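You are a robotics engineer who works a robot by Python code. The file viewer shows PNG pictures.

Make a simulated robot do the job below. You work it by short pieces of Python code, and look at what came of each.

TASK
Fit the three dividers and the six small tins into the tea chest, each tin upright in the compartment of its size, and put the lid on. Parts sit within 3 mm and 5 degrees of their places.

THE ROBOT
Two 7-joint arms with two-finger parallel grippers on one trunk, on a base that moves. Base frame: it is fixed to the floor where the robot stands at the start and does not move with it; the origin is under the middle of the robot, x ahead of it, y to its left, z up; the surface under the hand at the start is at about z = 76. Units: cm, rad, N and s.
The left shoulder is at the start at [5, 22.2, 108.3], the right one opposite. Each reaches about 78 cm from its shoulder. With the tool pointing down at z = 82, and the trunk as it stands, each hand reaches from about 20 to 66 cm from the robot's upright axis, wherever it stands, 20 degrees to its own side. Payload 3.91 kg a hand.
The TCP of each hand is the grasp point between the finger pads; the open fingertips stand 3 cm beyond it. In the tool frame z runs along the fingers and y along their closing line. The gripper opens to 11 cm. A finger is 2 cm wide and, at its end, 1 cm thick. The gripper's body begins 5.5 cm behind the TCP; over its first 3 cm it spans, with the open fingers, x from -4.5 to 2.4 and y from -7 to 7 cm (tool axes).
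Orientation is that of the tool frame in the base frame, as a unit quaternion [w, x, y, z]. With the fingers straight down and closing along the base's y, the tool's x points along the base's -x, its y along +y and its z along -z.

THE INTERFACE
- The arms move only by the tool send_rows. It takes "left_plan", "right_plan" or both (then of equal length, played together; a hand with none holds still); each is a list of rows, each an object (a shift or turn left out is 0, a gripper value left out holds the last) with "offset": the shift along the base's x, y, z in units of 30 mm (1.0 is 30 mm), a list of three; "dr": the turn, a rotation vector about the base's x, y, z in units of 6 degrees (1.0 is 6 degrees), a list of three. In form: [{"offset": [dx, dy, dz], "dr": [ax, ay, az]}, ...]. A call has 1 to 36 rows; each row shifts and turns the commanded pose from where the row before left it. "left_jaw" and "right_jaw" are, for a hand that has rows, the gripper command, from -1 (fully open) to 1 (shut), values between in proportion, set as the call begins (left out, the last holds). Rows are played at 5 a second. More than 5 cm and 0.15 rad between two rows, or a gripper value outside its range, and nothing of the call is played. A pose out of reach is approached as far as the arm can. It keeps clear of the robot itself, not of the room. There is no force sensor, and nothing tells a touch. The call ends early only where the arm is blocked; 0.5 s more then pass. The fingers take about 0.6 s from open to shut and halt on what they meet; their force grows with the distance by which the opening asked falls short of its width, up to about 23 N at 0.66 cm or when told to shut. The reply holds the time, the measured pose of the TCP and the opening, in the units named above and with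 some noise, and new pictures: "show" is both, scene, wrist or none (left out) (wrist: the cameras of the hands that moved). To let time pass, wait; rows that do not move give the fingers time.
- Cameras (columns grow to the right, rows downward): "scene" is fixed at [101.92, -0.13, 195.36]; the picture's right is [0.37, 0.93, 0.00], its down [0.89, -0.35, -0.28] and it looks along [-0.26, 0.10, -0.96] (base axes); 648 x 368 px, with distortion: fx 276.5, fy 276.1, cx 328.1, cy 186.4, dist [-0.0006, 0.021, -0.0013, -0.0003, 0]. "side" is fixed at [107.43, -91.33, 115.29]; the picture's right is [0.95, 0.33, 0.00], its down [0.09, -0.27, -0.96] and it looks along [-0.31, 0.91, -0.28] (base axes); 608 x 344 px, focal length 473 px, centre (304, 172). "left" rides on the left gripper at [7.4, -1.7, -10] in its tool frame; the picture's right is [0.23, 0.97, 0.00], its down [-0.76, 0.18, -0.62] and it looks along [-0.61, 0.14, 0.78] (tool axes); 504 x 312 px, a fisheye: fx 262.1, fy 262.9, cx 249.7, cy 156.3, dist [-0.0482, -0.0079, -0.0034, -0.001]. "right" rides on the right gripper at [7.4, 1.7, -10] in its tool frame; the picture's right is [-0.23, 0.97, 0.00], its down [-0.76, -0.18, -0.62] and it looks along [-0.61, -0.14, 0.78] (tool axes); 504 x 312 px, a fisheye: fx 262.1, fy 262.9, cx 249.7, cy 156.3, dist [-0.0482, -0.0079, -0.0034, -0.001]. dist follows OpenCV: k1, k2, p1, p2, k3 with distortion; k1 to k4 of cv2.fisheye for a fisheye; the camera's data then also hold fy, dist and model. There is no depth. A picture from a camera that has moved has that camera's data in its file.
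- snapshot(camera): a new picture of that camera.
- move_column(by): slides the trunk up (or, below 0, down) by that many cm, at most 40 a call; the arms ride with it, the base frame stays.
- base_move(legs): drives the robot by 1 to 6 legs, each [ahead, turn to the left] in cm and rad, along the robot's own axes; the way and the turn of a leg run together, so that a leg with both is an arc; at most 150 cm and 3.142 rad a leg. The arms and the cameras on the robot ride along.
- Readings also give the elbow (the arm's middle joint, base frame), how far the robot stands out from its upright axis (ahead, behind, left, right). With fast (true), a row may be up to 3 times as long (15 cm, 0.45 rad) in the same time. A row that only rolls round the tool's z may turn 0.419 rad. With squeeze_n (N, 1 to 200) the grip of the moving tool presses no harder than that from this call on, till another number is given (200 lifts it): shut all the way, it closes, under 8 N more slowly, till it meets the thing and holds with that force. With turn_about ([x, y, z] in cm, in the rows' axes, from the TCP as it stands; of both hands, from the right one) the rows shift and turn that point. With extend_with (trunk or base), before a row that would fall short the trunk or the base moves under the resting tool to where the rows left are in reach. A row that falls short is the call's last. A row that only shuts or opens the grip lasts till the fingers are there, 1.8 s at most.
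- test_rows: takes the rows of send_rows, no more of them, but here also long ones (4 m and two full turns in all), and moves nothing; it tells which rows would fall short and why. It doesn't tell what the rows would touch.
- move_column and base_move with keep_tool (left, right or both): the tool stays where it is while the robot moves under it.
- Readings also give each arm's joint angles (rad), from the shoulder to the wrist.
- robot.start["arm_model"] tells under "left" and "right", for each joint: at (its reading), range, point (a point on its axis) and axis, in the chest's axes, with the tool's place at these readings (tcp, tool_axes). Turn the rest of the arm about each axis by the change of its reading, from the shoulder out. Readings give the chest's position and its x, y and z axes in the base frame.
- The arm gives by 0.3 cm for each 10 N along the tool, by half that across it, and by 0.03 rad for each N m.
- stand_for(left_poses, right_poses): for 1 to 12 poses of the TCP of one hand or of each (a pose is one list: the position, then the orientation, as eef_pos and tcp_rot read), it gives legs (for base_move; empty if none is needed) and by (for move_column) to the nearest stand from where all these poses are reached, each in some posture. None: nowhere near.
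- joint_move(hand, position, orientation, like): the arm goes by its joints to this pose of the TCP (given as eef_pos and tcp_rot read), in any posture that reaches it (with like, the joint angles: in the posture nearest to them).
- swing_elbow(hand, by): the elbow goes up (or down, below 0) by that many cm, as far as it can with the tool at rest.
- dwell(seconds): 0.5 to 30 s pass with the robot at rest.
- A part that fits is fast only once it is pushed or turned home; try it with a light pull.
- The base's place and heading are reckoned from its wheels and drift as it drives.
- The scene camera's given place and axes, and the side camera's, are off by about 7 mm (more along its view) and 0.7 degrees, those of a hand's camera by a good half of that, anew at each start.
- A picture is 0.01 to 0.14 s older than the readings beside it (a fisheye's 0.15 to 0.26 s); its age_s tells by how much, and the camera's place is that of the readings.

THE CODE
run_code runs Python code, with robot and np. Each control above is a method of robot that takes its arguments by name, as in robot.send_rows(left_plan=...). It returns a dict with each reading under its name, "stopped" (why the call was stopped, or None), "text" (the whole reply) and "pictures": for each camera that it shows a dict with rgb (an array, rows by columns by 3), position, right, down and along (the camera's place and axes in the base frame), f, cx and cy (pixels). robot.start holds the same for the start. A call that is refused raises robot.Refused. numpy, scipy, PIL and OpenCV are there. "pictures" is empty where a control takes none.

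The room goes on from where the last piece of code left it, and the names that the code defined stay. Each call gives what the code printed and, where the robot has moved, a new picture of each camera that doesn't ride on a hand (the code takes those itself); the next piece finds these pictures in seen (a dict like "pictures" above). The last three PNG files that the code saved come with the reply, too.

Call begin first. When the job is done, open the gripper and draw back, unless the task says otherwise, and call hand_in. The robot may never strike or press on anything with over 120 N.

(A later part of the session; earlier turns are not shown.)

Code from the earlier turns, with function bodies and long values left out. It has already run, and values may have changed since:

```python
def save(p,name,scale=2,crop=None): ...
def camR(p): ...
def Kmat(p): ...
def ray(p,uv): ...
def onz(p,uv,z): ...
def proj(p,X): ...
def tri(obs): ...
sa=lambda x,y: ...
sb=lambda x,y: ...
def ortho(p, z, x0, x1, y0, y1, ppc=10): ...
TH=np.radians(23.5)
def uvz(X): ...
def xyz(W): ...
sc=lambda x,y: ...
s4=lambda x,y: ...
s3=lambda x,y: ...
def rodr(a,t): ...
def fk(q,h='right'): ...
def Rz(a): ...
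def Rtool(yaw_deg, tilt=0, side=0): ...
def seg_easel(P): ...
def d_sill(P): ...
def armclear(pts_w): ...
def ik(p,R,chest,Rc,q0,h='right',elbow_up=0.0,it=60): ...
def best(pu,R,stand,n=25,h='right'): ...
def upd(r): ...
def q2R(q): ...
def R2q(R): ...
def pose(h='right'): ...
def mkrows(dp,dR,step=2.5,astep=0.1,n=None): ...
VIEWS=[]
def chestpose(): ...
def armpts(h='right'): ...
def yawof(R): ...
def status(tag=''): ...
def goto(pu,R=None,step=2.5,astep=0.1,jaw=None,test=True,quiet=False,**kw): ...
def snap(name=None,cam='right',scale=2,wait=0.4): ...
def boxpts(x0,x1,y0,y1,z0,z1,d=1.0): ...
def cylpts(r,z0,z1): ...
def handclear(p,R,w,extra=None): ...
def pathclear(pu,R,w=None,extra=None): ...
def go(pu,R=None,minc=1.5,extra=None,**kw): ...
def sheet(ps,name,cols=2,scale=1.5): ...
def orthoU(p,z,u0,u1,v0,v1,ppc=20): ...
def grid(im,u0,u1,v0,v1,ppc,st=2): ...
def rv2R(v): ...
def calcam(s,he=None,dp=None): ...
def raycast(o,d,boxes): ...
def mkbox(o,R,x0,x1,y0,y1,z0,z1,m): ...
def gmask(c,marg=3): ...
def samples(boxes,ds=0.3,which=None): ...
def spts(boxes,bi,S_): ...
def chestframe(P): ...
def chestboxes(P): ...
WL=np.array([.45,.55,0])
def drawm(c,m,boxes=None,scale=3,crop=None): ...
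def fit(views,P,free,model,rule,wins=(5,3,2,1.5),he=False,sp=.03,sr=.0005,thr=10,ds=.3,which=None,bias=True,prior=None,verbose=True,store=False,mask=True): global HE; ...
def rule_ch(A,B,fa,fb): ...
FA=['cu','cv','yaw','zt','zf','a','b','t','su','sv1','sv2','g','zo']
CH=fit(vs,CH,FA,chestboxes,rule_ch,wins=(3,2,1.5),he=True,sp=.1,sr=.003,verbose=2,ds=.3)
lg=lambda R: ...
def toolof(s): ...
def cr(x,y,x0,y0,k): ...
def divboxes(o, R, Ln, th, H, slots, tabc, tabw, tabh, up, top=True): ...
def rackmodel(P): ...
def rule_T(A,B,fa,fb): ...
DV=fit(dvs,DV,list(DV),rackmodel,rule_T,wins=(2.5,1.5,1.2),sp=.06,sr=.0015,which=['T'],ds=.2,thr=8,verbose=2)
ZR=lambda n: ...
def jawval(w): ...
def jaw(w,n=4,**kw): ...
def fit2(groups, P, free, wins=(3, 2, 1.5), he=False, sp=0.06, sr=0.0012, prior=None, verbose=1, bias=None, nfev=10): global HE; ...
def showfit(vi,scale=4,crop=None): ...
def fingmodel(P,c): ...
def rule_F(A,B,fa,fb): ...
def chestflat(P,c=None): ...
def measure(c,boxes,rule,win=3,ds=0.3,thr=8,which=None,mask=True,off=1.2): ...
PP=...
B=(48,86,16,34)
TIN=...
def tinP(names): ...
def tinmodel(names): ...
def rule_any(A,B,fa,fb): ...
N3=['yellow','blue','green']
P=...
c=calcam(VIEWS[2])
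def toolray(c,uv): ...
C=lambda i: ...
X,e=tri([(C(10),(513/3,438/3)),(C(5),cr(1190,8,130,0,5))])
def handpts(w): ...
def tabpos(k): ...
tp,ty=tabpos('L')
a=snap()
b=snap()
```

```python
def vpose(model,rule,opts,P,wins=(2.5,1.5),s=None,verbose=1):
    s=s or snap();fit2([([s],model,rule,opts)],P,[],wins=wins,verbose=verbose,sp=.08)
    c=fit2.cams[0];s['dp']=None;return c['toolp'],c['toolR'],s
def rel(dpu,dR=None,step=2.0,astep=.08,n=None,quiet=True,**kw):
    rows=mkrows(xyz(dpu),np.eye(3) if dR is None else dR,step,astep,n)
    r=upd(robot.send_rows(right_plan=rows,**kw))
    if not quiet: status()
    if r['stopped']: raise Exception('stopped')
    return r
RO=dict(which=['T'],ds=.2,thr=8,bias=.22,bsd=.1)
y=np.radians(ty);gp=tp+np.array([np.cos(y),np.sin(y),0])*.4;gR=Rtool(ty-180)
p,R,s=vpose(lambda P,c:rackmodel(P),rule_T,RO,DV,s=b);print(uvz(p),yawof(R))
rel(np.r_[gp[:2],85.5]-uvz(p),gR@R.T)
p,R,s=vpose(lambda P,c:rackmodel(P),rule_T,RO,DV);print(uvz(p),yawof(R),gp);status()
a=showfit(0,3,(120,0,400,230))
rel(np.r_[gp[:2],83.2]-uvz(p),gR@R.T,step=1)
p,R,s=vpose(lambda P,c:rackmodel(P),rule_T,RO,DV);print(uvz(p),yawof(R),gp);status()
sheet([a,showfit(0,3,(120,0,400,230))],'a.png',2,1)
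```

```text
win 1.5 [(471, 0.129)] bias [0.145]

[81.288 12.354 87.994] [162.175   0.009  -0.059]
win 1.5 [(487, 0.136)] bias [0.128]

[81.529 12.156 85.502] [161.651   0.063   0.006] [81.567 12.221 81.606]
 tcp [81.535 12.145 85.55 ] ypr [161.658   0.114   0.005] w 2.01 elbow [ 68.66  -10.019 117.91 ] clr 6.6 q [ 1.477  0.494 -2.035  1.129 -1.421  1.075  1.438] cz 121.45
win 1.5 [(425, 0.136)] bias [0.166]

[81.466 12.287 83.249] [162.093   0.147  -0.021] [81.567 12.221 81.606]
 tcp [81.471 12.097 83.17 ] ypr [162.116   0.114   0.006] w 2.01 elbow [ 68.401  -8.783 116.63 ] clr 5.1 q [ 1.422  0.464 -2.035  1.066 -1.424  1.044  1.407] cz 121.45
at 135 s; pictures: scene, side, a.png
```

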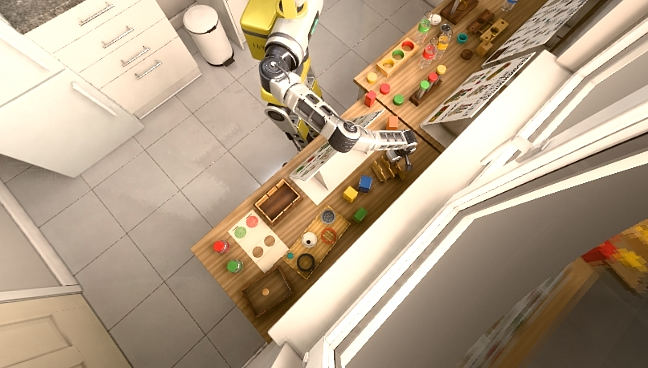

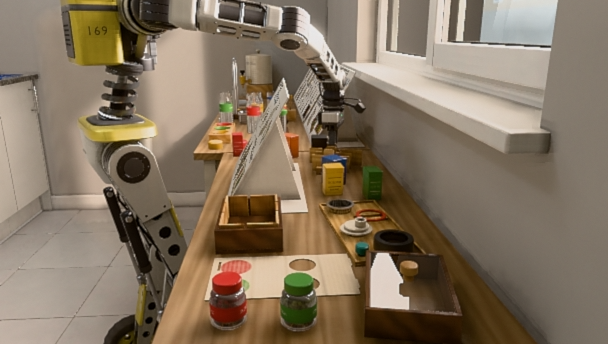

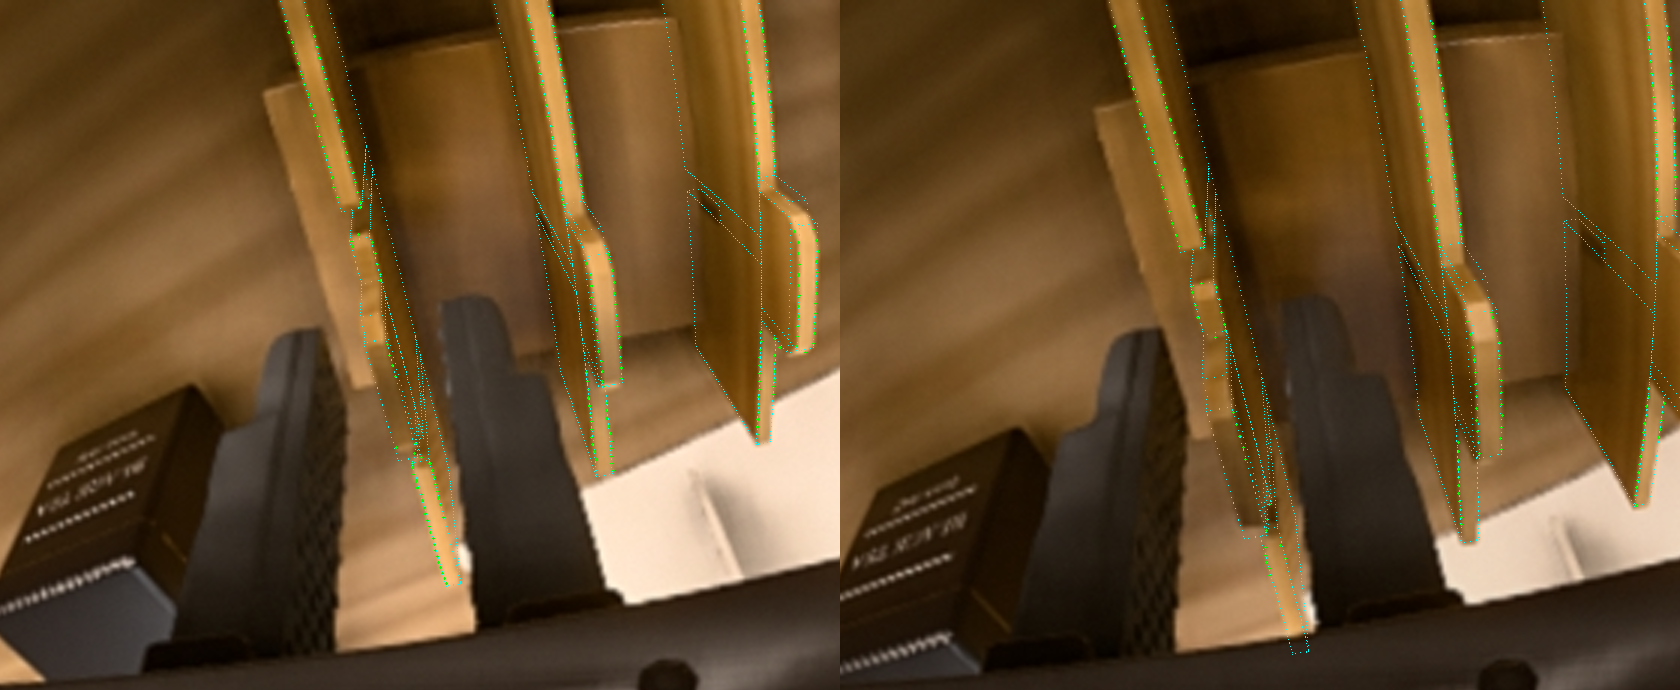

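```python
p0,R0=p,R
print(jaw(0,5,squeeze_n=20))
def onlyAB(P,c): return [b for b in rackmodel(P)[:18]]+[(b[0],b[1],b[2],'W') for b in rackmodel(P)[18:]]
print([b[3] for b in rackmodel(DV)])
p,R,s0=vpose(lambda P,c:rackmodel(P),rule_T,RO,DV);print(uvz(p),yawof(R));status()
a=showfit(0,3,(120,0,400,230))
oL=xyz([DV['Lu'],DV['Lv'],DV['z']]);RL=Rz(TH+DV['Ly'])
for pp,RR in((p0,R0),(p,R)): print('in hand',(oL-pp)@RR,np.degrees(lg(RR.T@RL@np.diag([1.,-1,-1]).T)),np.degrees(lg(RR.T@RL)))
rel([0,0,1],step=.5);rel([0,0,5],step=1);s1=snap();status()
sheet([a,drawm(s1,None,None,3,(120,0,400,230))],'a.png',2,1)
```

```text
0.37
['W', 'W', 'W', 'W', 'W', 'T', 'T', 'T', 'W', 'W', 'W', 'W', 'W', 'T', 'T', 'T', 'W', 'W', 'W', 'W', 'W', 'W', 'W', 'T', 'T', 'T', 'T', 'T']
win 1.5 [(387, 0.124)] bias [0.161]

[81.498 12.279 83.273] [162.132   0.15   -0.04 ]
 tcp [81.471 12.097 83.17 ] ypr [162.116   0.114   0.006] w 0.37 elbow [ 68.401  -8.783 116.63 ] clr 5.1 q [ 1.422  0.464 -2.035  1.066 -1.424  1.044  1.407] cz 121.45
in hand [0.968 0.034 1.646] [-0.022 -0.147  0.074] [179.978   0.116   0.23 ]
in hand [0.935 0.037 1.67 ] [-0.04  -0.15   0.113] [179.96    0.178   0.235]
 tcp [81.571 12.326 89.08 ] ypr [162.116   0.114   0.006] w 0.37 elbow [ 68.842 -10.829 119.94 ] clr 8.7 q [ 1.548  0.529 -2.014  1.199 -1.415  1.14   1.454] cz 121.45
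at 140 s; pictures: scene, side, a.png
```

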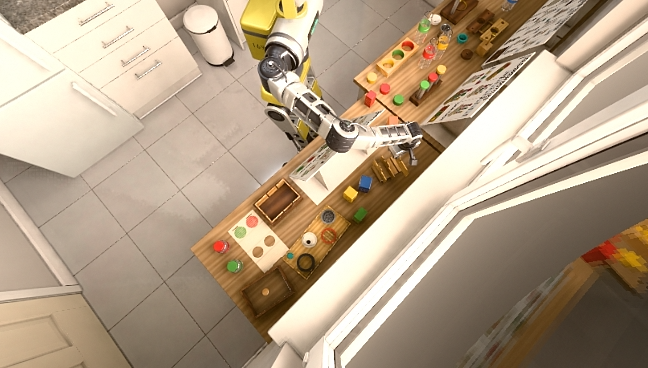

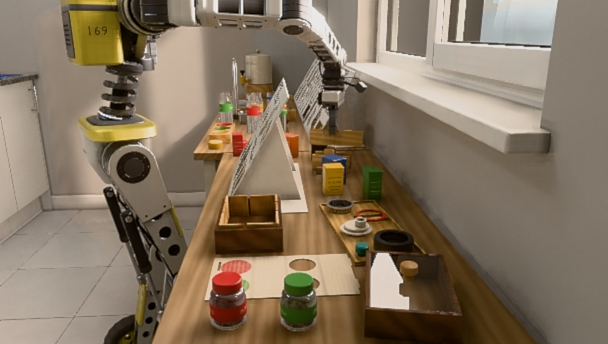

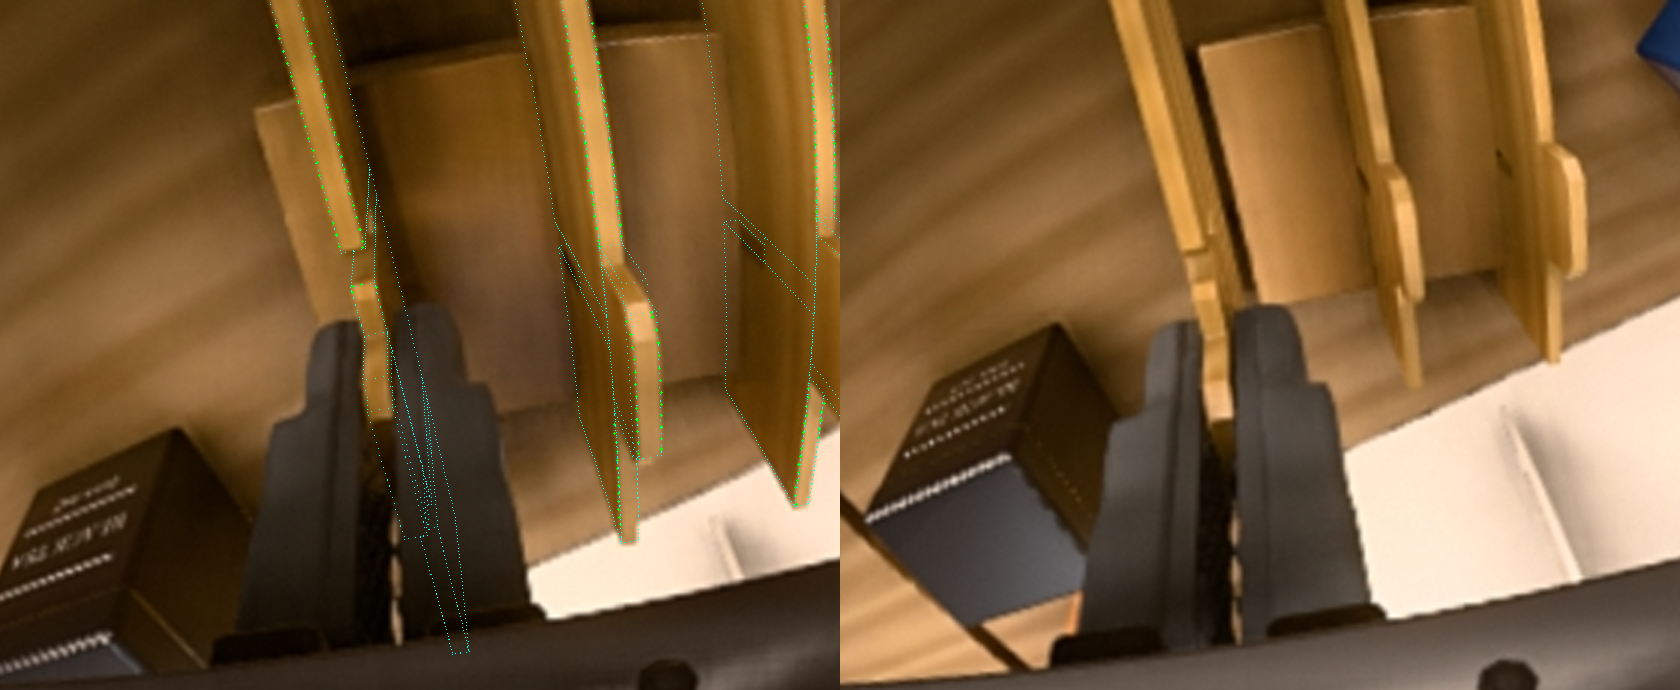

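```python
INH=dict(x=.95,y=0.,z=1.66,rx=0.,ry=0.,rz=0.)
FLIP=np.diag([1.,-1,-1])
def heldL(P,c,top=True):
    o=c['toolp']+c['toolR']@np.array([P['x'],P['y'],P['z']]);R=c['toolR']@rv2R([P['rx'],P['ry'],P['rz']])@FLIP
    return divboxes(o,R,16.1,.4,4.6,[-3.75,1.54],DV['tcl'],3.2,1.8,True,top)
exL=boxpts(-7.2,9.1,-.2,.2,0,6.3)
go([81.5,12.3,96],extra=exL)
go([81,4,96],Rtool(-265),extra=exL)
go([80,-20,97],Rtool(-270),extra=exL)
go([76,-40,97],Rtool(-270),extra=exL)
go([58,-39,95],Rtool(-270),extra=exL)
go([57.86,-36.25,90.5],Rtool(-270),extra=exL)
s=snap();c=calcam(s)
sheet([drawm(c,None,None,3,(80,0,420,230)),drawm(c,None,chestboxes(CH)+heldL(INH,c),3,(80,0,420,230))],'a.png',1,1)
```

```text
tcp [81.454 12.159 96.09 ] ypr [162.116   0.114   0.006] w 0.37 elbow [ 68.674 -12.217 123.51 ] clr 13.2 q [ 1.679  0.581 -1.977  1.293 -1.382  1.265  1.478] cz 121.44
 tcp [80.898  4.059 95.97 ] ypr [94.808 -0.078 -0.354] w 0.37 elbow [ 67.391 -19.357 124.54 ] clr 13.0 q [ 1.787  0.819 -2.1    1.515 -1.396  1.211  2.615] cz 121.02
 tcp [ 80.227 -20.13   96.95 ] ypr [90.326 -0.355  0.505] w 0.37 elbow [ 56.721 -35.72  121.54 ] clr 10.9 q [ 1.909  1.496 -2.098  1.656 -1.553  1.384  2.218] cz 120.97
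 tcp [ 75.984 -39.92   97.17 ] ypr [89.755  0.32  -0.348] w 0.37 elbow [ 46.995 -40.258 117.71 ] clr 14.6 q [ 1.957  1.883 -1.976  1.442 -1.686  1.517  1.658] cz 121.36
 tcp [ 57.965 -38.954  94.8  ] ypr [90.327 -0.255  0.029] w 0.37 elbow [ 29.195 -39.138 115.85 ] clr 14.5 q [ 1.782  2.489 -1.847  2.046 -1.784  1.52   1.651] cz 121.05
 tcp [ 57.767 -36.175  90.74 ] ypr [89.914 -0.192  0.126] w 0.37 elbow [ 31.009 -40.384 119.52 ] clr 10.5 q [ 1.621  2.403 -2.005  2.084 -1.806  1.246  1.801] cz 121.19
at 152 s; pictures: scene, side, a.png
```

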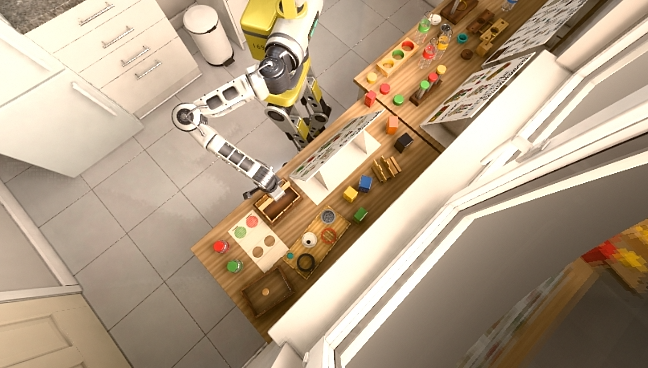

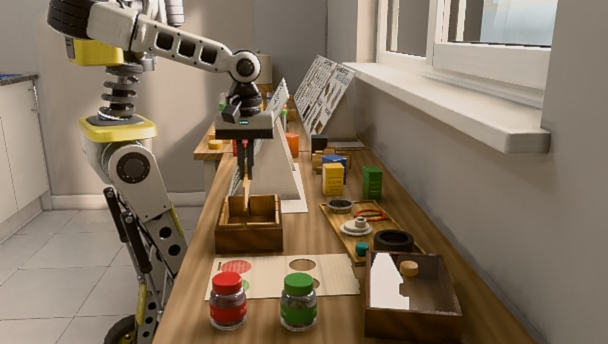

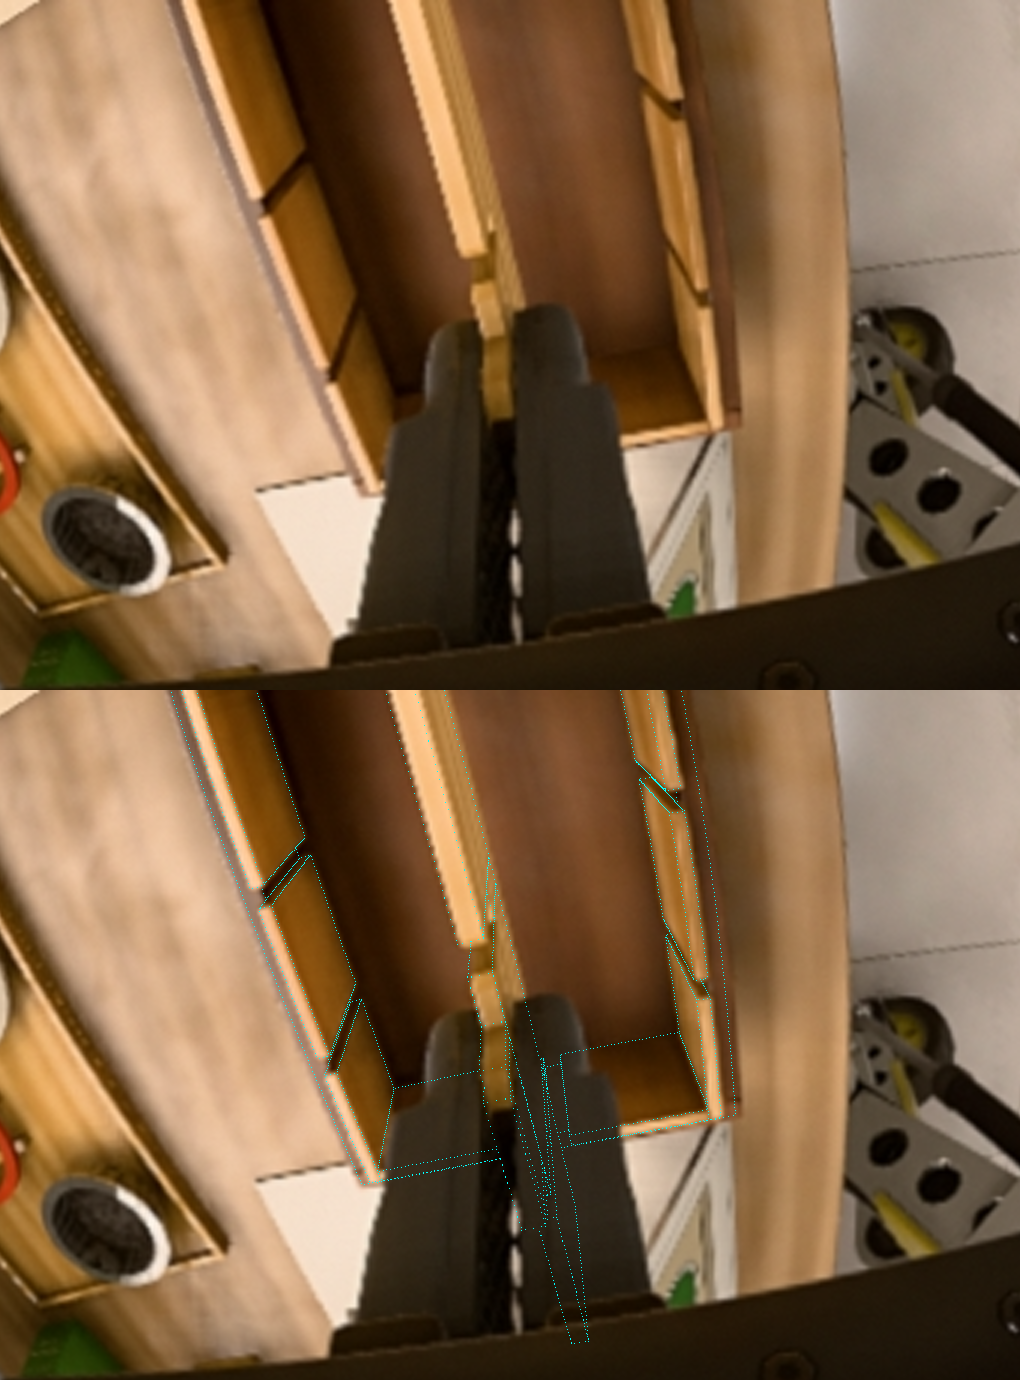

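```python
RANK=dict(D=0,W=1,L=1,T=2)
def rule_c(A,B,fa,fb):
    if A in RANK and B in RANK and RANK[A]!=RANK[B] and {A,B}!={'L','T'}: return WL*np.sign(RANK[B]-RANK[A])
CO=dict(ds=.15,thr=9,bias=.22,bsd=.1,tool=True)
HP=dict(x=(None,.05),y=(0,.04),z=(None,.04),rx=(0,.003),ry=(None,.003),rz=(0,.004))
def locate(held,inh,fixed,free=('x','y','z','rx','rz'),s=None,rule=rule_c,opts=CO,prior=HP,wins=(2.5,1.5),verbose=1):
    s=s or snap();fx=fixed
    P=fit2([([s],lambda P,c:fx+held(P,c),rule,opts)],inh,list(free),wins=wins,sp=.08,prior=prior,verbose=verbose)
    c=fit2.cams[0];o=c['toolp']+c['toolR']@np.array([P['x'],P['y'],P['z']]);R=c['toolR']@rv2R([P['rx'],P['ry'],P['rz']])@FLIP
    return P,o,R,c
def correct(o,R,c,ot,Rt,dz=None,rot=True,**kw):
    dR=Rt@R.T if rot else np.eye(3)
    newp=ot-dR@(o-c['toolp']);d=uvz(newp-c['toolp'])
    if dz is not None: d[2]=dz
    print('   move',d,np.degrees(uvz(lg(dR))));rel(d,dR,**kw)
def err(o,R,ot,Rt): print('   err uvz',uvz(o-ot),'rot',np.degrees(uvz(lg(R@Rt.T))))
co,cR=chestframe(CH)
oT=co+cR@np.array([CH['su'],0,CH['zf']+4.6]);RT=cR@Rz(-np.pi/2)
FIX=chestflat(CH)
P,o,R,c=locate(heldL,INH,FIX,s=s);err(o,R,oT,RT)
correct(o,R,c,oT+[0,0,5.6],RT,step=1)
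P,o,R,c=locate(heldL,INH,FIX);err(o,R,oT,RT);status()
save(showfit(0,4,(100,0,400,230)),'a.png',1)
save(robot.snapshot(camera='side')['pictures']['side'],'b.png',8,(200,130,300,260))
```

```text
win 1.5 [(806, 0.132)] bias [0.169]
x=0.961(0.021) y=0.028(0.008) z=1.675(0.036) rx=-0.004(0.002) rz=0.004(0.002)
   err uvz [-0.012  0.073  7.327] rot [ 0.076  0.246 -0.237]
   move [ 0.001 -0.071 -1.728] [-0.076 -0.246  0.237]
win 1.5 [(820, 0.144)] bias [0.203]
x=0.951(0.021) y=0.029(0.008) z=1.672(0.037) rx=-0.003(0.002) rz=0.004(0.002)
   err uvz [0.026 0.012 5.609] rot [-0.304 -0.035 -0.261]
 tcp [ 57.824 -36.243  88.98 ] ypr [89.913  0.32  -0.347] w 0.37 elbow [ 32.293 -41.117 120.63 ] clr 9.7 q [ 1.557  2.356 -2.054  2.061 -1.815  1.133  1.831] cz 121.19
at 153 s; pictures: scene, side, a.png, b.png
```

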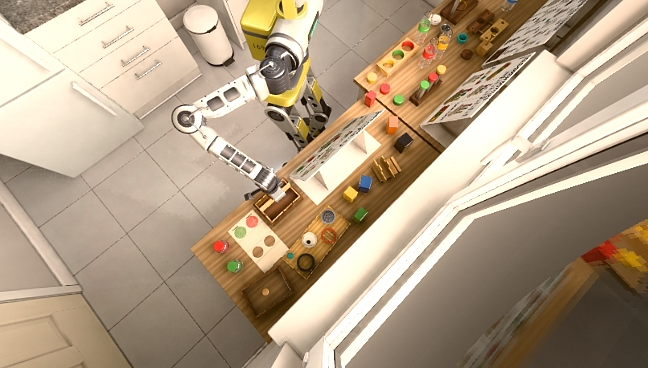

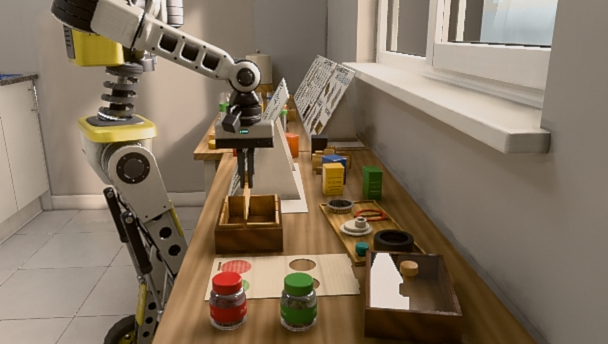

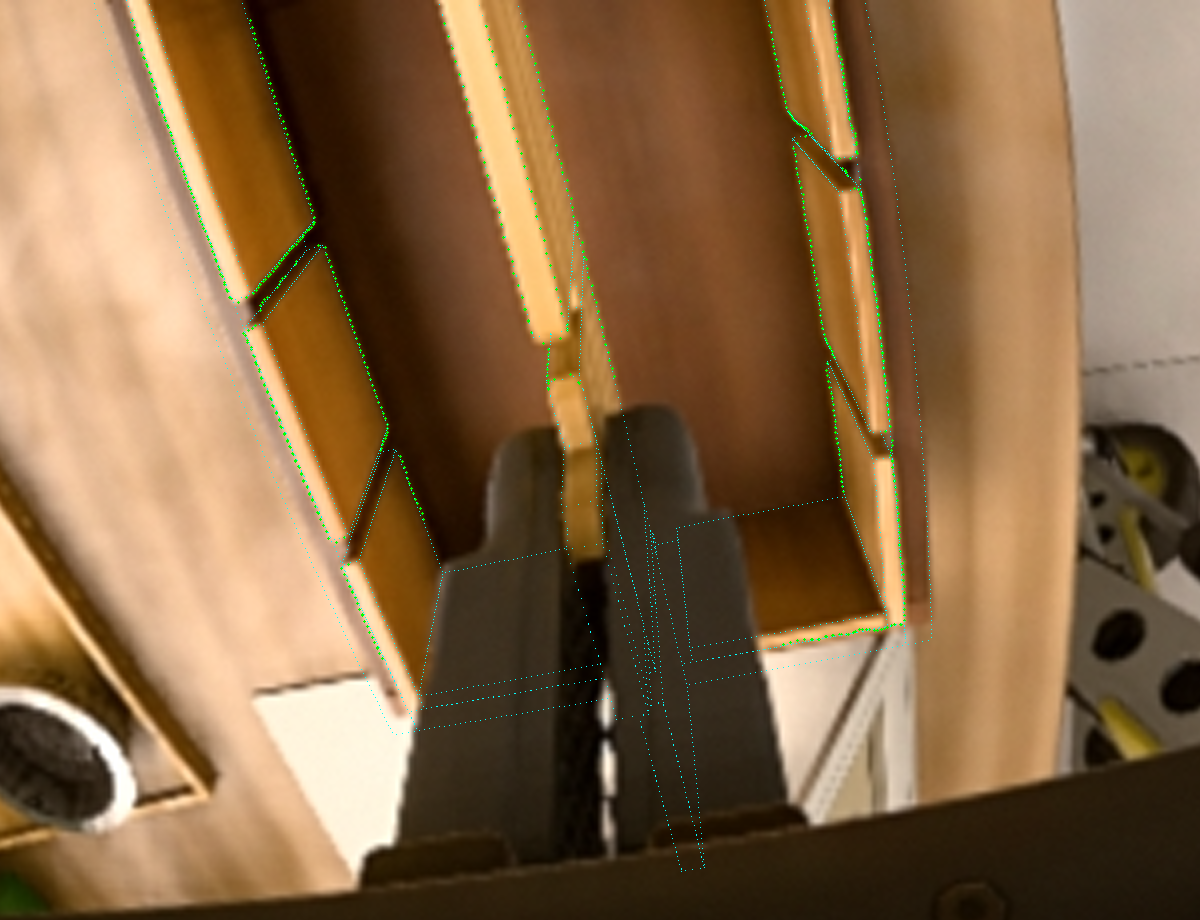

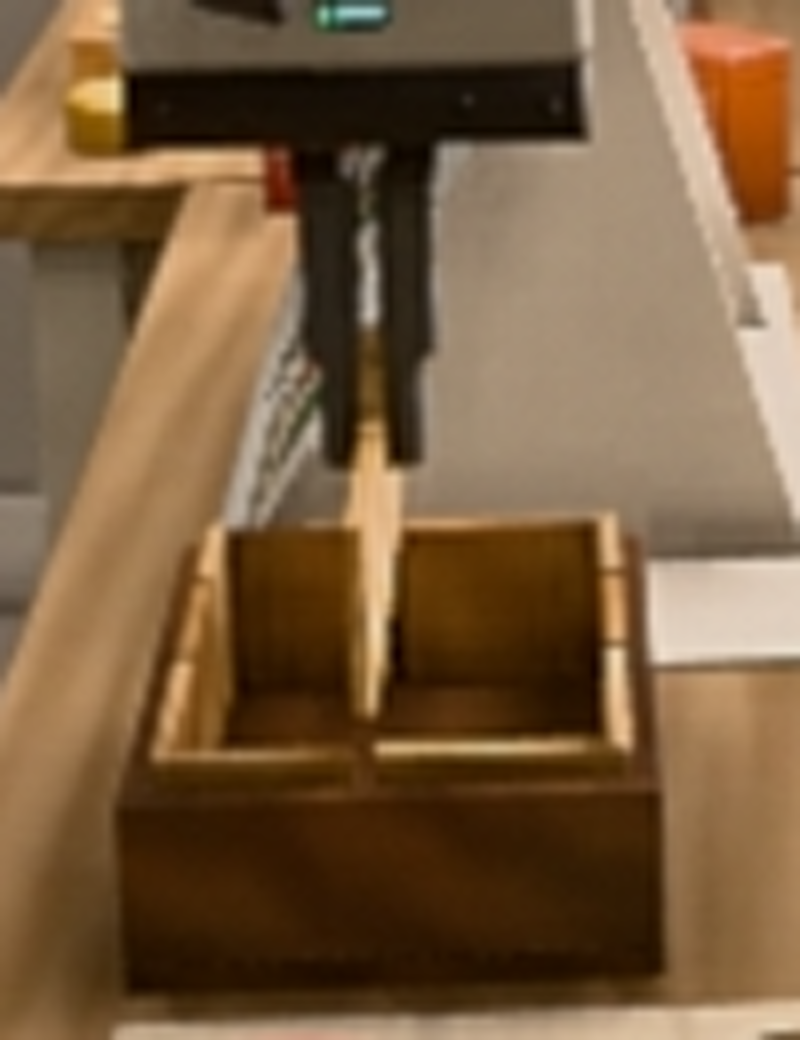

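```python
INH.update(y=.028,rx=-.003,rz=.003)
def corr2(o,R,c,ot,Rt,h,grot=.6,gpos=1.,**kw):
    # aim the part's bottom edge; partial rotation gain against backlash
    dR=rv2R(lg(Rt@R.T)*grot)
    b=o+R@np.array([0,0,-corr2.H]);bt=ot+Rt@np.array([0,0,-corr2.H])+[0,0,h]
    d=uvz(bt-dR@(b-c['toolp'])-c['toolp']);d[:2]*=gpos
    print('   move',d,np.degrees(uvz(lg(dR))));rel(d,dR,**kw)
corr2.H=4.6
corr2(o,R,c,oT,RT,4.9,step=.5)
P,o,R,c=locate(heldL,INH,FIX);err(o,R,oT,RT)
e=uvz(o-oT)
if abs(e[0])<.06 and abs(e[1])<.07:
    corr2(o,R,c,oT,RT,4.2,step=.25,grot=.4,gpos=.7)
    P,o,R,c=locate(heldL,INH,FIX);err(o,R,oT,RT);status()
save(showfit(0,4,(100,0,400,230)),'a.png',1)
save(robot.snapshot(camera='side')['pictures']['side'],'b.png',8,(200,130,300,260))
```

```text
move [-0.029 -0.007 -0.706] [0.182 0.021 0.156]
win 1.5 [(805, 0.14)] bias [0.156]
x=0.960(0.021) y=0.027(0.008) z=1.672(0.036) rx=-0.004(0.002) rz=0.005(0.002)
   err uvz [ 0.016 -0.021  4.896] rot [-0.254 -0.037 -0.231]
   move [-0.013  0.021 -0.695] [0.101 0.015 0.092]
win 1.5 [(801, 0.145)] bias [0.191]
x=0.959(0.021) y=0.028(0.008) z=1.671(0.036) rx=-0.003(0.002) rz=0.005(0.002)
   err uvz [0.001 0.003 4.206] rot [0.022 0.217 0.254]
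 tcp [ 57.765 -36.229  87.48 ] ypr [90.423 -0.034  0.159] w 0.37 elbow [ 32.815 -40.919 120.06 ] clr 9.3 q [ 1.567  2.332 -2.107  2.032 -1.824  1.096  1.824] cz 121.19
at 156 s; pictures: scene, side, a.png, b.png
```

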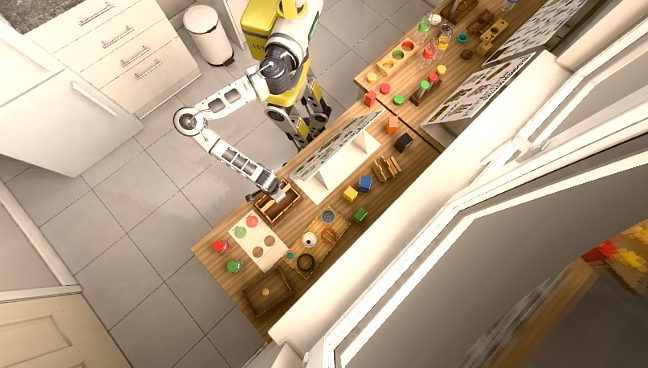

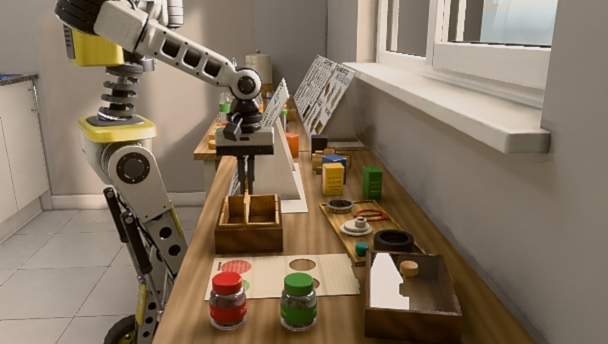

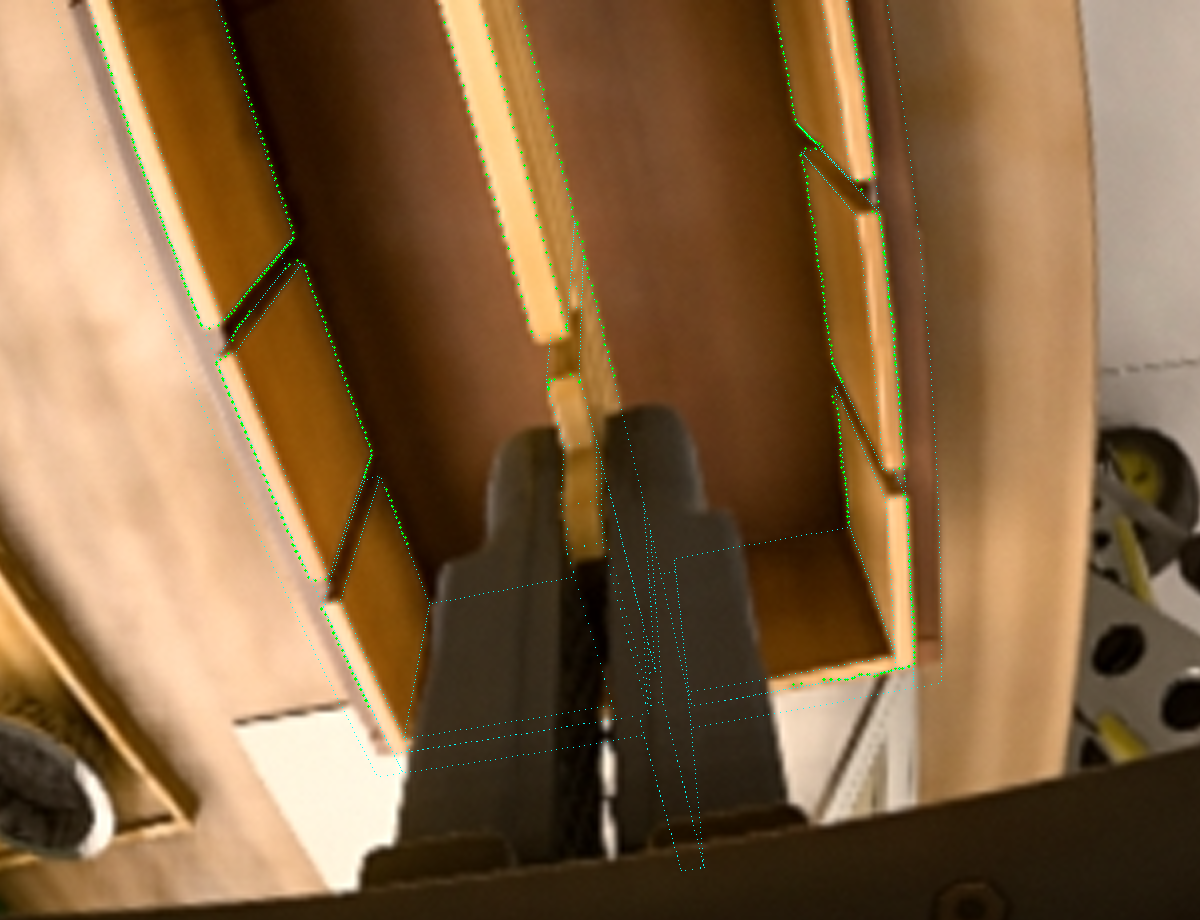

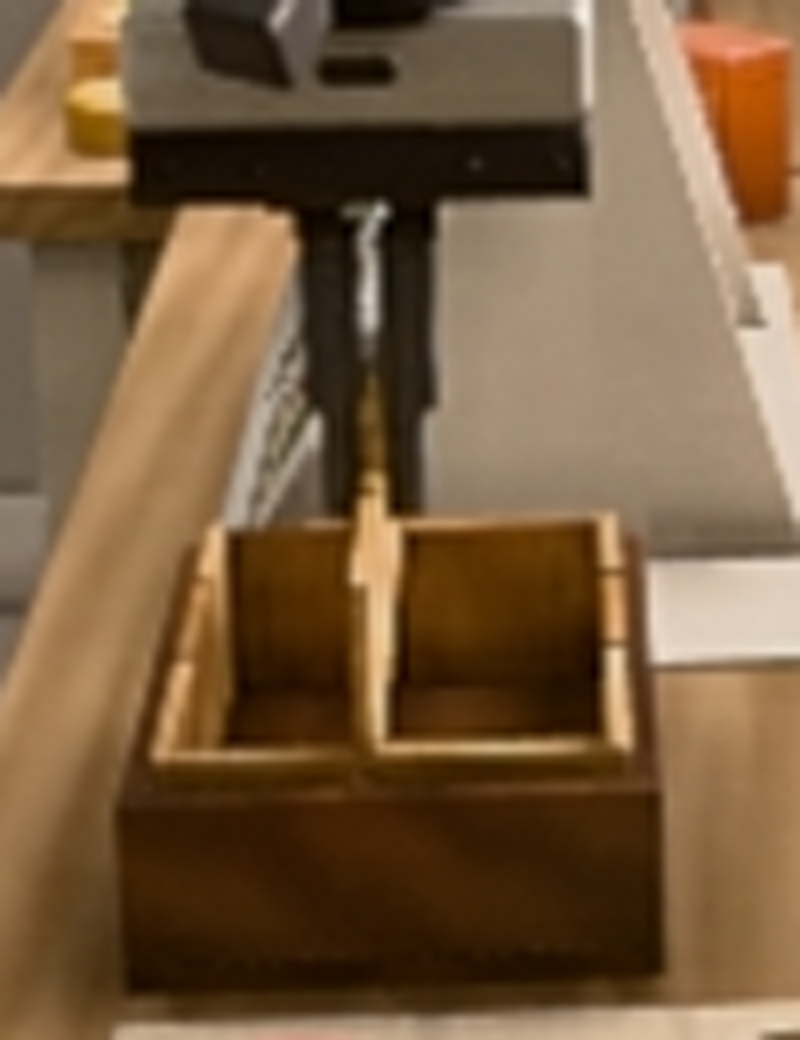

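```python
def descend(held,inh,fixed,oT,RT,hs,o,R,c,tol=.12,step=.4,**kw):
    for h in hs:
        corr2(o,R,c,oT,RT,h,step=step,grot=.25,gpos=.6)
        P,o,R,c=locate(held,inh,fixed,**kw);err(o,R,oT,RT)
        if uvz(o-oT)[2]-h>tol: print('LAG');break
    status();return P,o,R,c
P,o,R,c=descend(heldL,INH,FIX,oT,RT,[3.4,2.2,1.0,.3,0.],o,R,c)
save(showfit(0,4,(60,0,440,230)),'a.png',1)
save(robot.snapshot(camera='side')['pictures']['side'],'b.png',8,(200,130,300,260))
```

```text
move [ 0.007 -0.003 -0.806] [-0.006 -0.054 -0.064]
win 1.5 [(793, 0.156)] bias [0.154]
x=0.959(0.022) y=0.033(0.009) z=1.681(0.037) rx=-0.003(0.002) rz=0.007(0.002)
   err uvz [-0.04  -0.26   3.487] rot [ 0.292 -0.171  0.012]
   move [ 0.019  0.147 -1.288] [-0.073  0.043 -0.003]
win 1.5 [(648, 0.152)] bias [0.133]
x=0.984(0.020) y=0.047(0.009) z=1.691(0.037) rx=-0.000(0.003) rz=0.011(0.002)
   err uvz [-0.015  0.114  2.026] rot [-0.323 -0.286 -0.07 ]
   move [-0.001 -0.058 -1.024] [0.081 0.072 0.017]
win 1.5 [(660, 0.145)] bias [0.157]
x=0.970(0.022) y=0.040(0.009) z=1.687(0.037) rx=-0.001(0.002) rz=0.011(0.002)
   err uvz [0.016 0.262 1.359] rot [-0.418 -0.23  -0.197]
LAG
 tcp [ 58.005 -35.951  84.68 ] ypr [90.327  0.288 -0.188] w 0.37 elbow [ 33.831 -41.317 118.82 ] clr 8.1 q [ 1.639  2.3   -2.234  1.981 -1.897  1.037  1.854] cz 121.25
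at 161 s; pictures: scene, side, a.png, b.png
```

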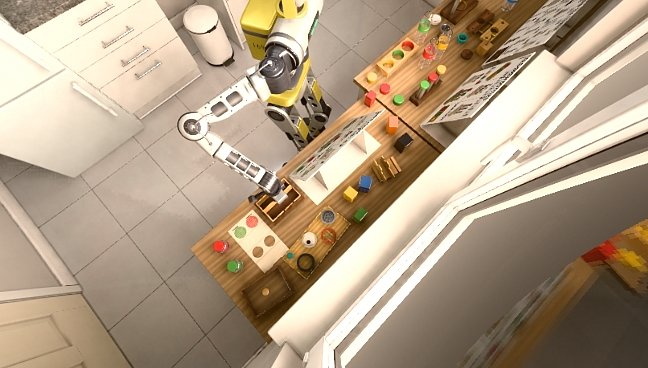

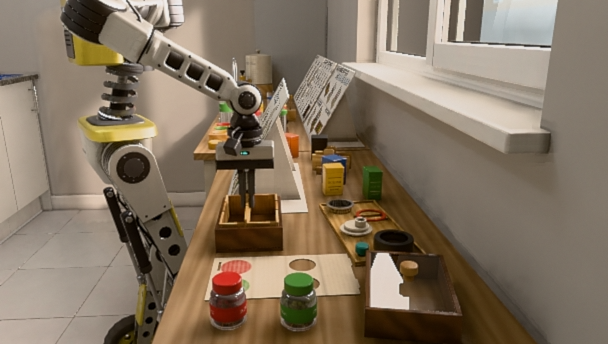

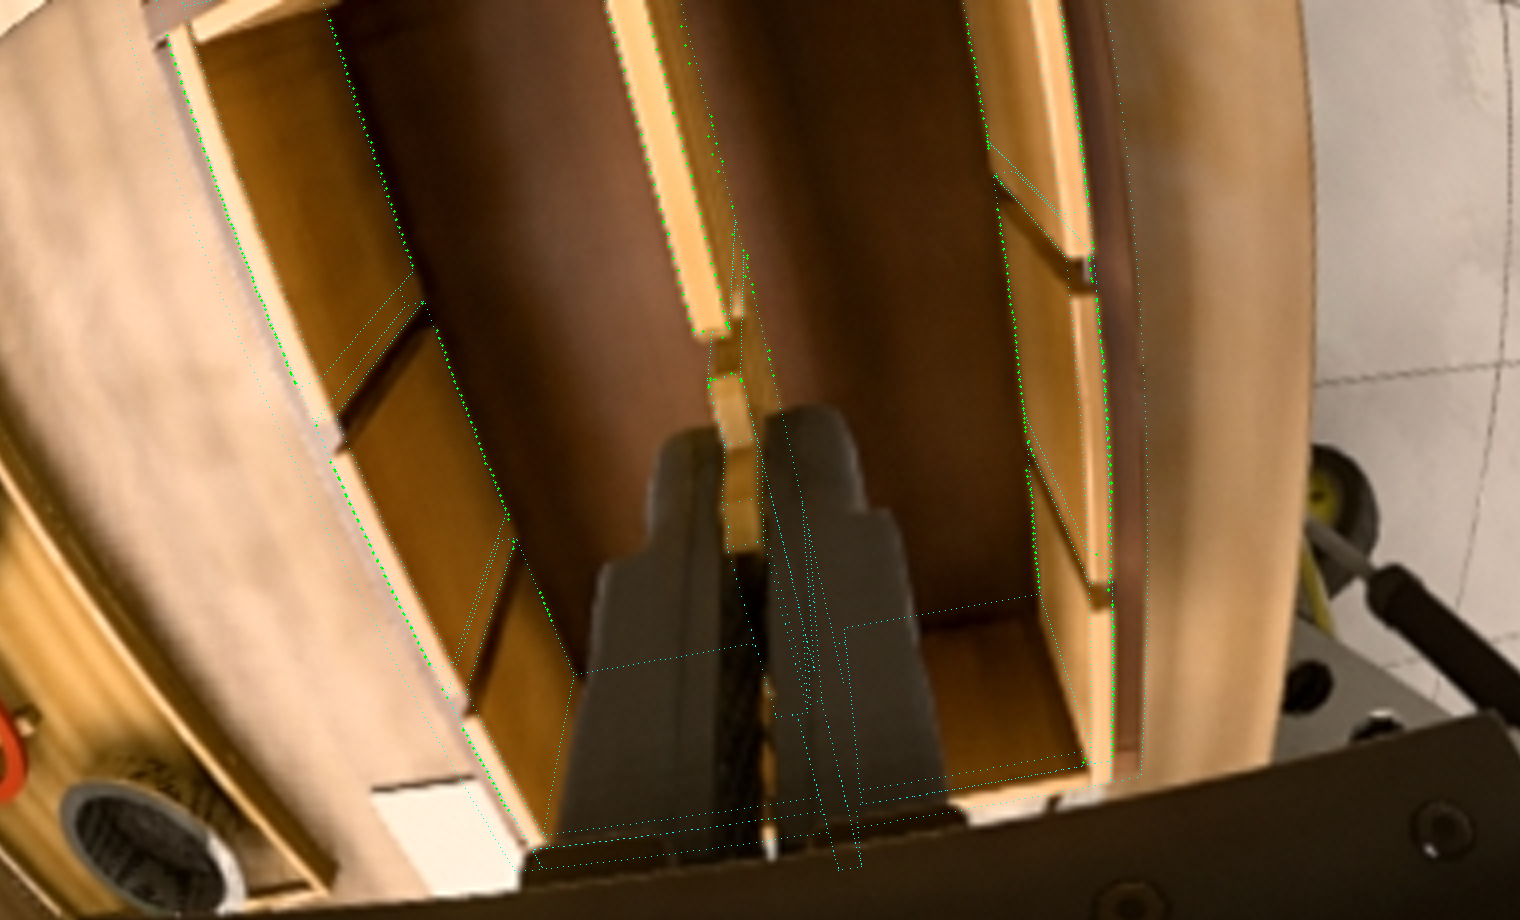

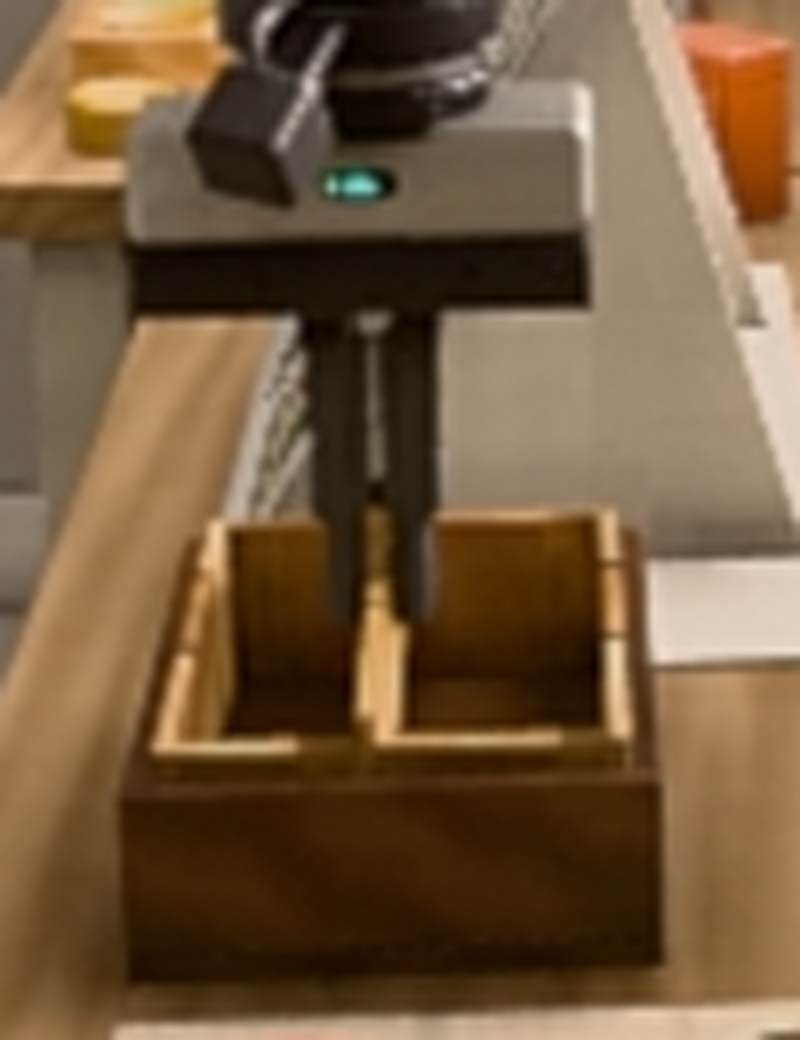

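```python
def chestframe(P): return xyz([P['cu'],P['cv'],P.get('cz',0)])+np.array([0,0,76.])-Rz(TH+P['yaw'])@rv2R([P.get('tu',0),P.get('tv',0),0])@np.array([0,0,76.]),Rz(TH+P['yaw'])@rv2R([P.get('tu',0),P.get('tv',0),0])
CH.update(tu=0.,tv=0.,cz=0.)
n=len(VIEWS)
HP2=dict(HP);HP2.update(x=(None,.3),z=(None,.1),ry=(None,.02),cu=(None,.5),cv=(None,.5),yaw=(None,.03),tu=(0,.02),tv=(0,.02))
for i,cv0 in zip(range(n-4,n),(0,.25,.4,.7)):
    P=dict(CH);P.update(INH);P['cv']+=cv0
    P=fit2([([VIEWS[i]],lambda P,c:chestflat(P)+heldL(P,c),rule_c,CO)],P,['cu','cv','yaw','tu','x','y','z','rx','ry','rz'],wins=(5,3,1.5),sp=.05,prior=HP2)
    c=fit2.cams[0];print('  tool',uvz(c['toolp']),yawof(c['toolR']))
    if i==n-3:a=showfit(0,3,(60,0,440,230))
sheet([a,showfit(0,3,(60,0,440,230))],'a.png',1,1)
```

```text
win 1.5 [(800, 0.14)] bias [0.198]
cu=58.394(0.050) cv=-37.130(0.053) yaw=-0.004(0.001) tu=0.001(0.002) x=0.947(0.039) y=0.025(0.012) z=1.676(0.082) rx=-0.004(0.002) ry=-0.019(0.013) rz=0.003(0.002)
  tool [ 57.819 -36.174  87.596] [90.336 -0.049  0.044]
win 1.5 [(792, 0.134)] bias [0.173]
cu=58.372(0.050) cv=-37.190(0.052) yaw=-0.002(0.001) tu=-0.008(0.002) x=0.931(0.040) y=0.023(0.013) z=1.718(0.082) rx=-0.004(0.002) ry=-0.026(0.013) rz=0.005(0.002)
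  tool [ 57.75  -36.458  86.893] [90.353 -0.155 -0.35 ]
win 1.5 [(797, 0.14)] bias [0.155]
cu=58.394(0.050) cv=-36.608(0.052) yaw=-0.003(0.001) tu=0.005(0.002) x=0.939(0.038) y=0.030(0.013) z=1.744(0.083) rx=-0.001(0.003) ry=-0.049(0.015) rz=0.007(0.002)
  tool [ 57.807 -36.064  85.426] [90.328  0.227 -0.334]
win 1.5 [(778, 0.124)] bias [0.176]
cu=58.505(0.050) cv=-36.575(0.052) yaw=-0.003(0.001) tu=0.004(0.002) x=0.935(0.039) y=0.030(0.013) z=1.728(0.082) rx=-0.001(0.002) ry=-0.038(0.015) rz=0.008(0.002)
  tool [ 57.943 -35.96   84.757] [90.254  0.318 -0.295]
at 161 s; pictures: a.png
```

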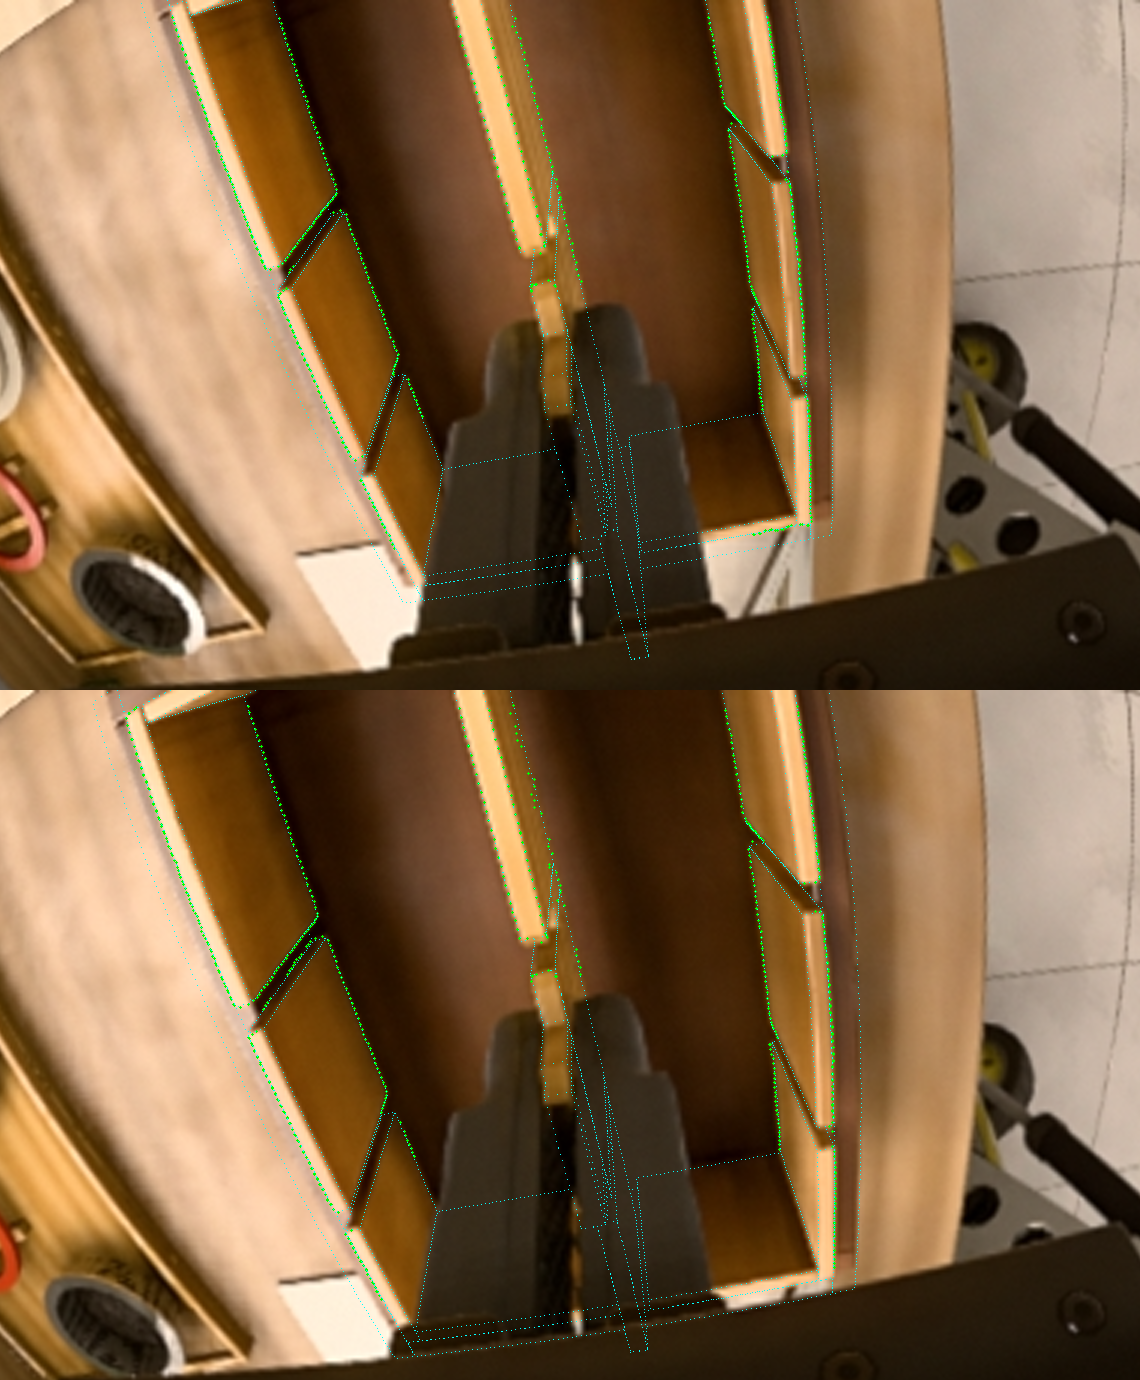

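```python
rel([0,0,.2]);jaw(1.6);s=snap();status()
rel([0,0,7],step=1.5)
go([58.5,-40,92],Rtool(-270));s2=snap()
go([60,-38,92],Rtool(-180));s3=snap()
sheet([s,s2,s3],'a.png',2,1.5)
save(s3,'b.png',4,(100,0,400,200))
```

```text
tcp [ 57.884 -36.28   84.69 ] ypr [90.169 -0.063 -0.096] w 1.57 elbow [ 33.831 -41.317 118.82 ] clr 8.2 q [ 1.639  2.3   -2.232  1.974 -1.883  1.035  1.84 ] cz 121.26
 tcp [ 58.641 -39.881  92.02 ] ypr [90.169 -0.221 -0.129] w 1.57 elbow [ 31.642 -40.834 121.69 ] clr 13.3 q [ 1.525  2.377 -1.925  1.962 -1.689  1.201  1.663] cz 121.39
 tcp [ 59.844 -38.092  91.91 ] ypr [-179.959   -0.159    0.201] w 1.57 elbow [ 33.887 -41.112 122.79 ] clr 11.3 q [ 1.429  2.311 -1.885  2.    -1.662  1.152  0.194] cz 120.8
at 169 s; pictures: scene, side, a.png, b.png
```

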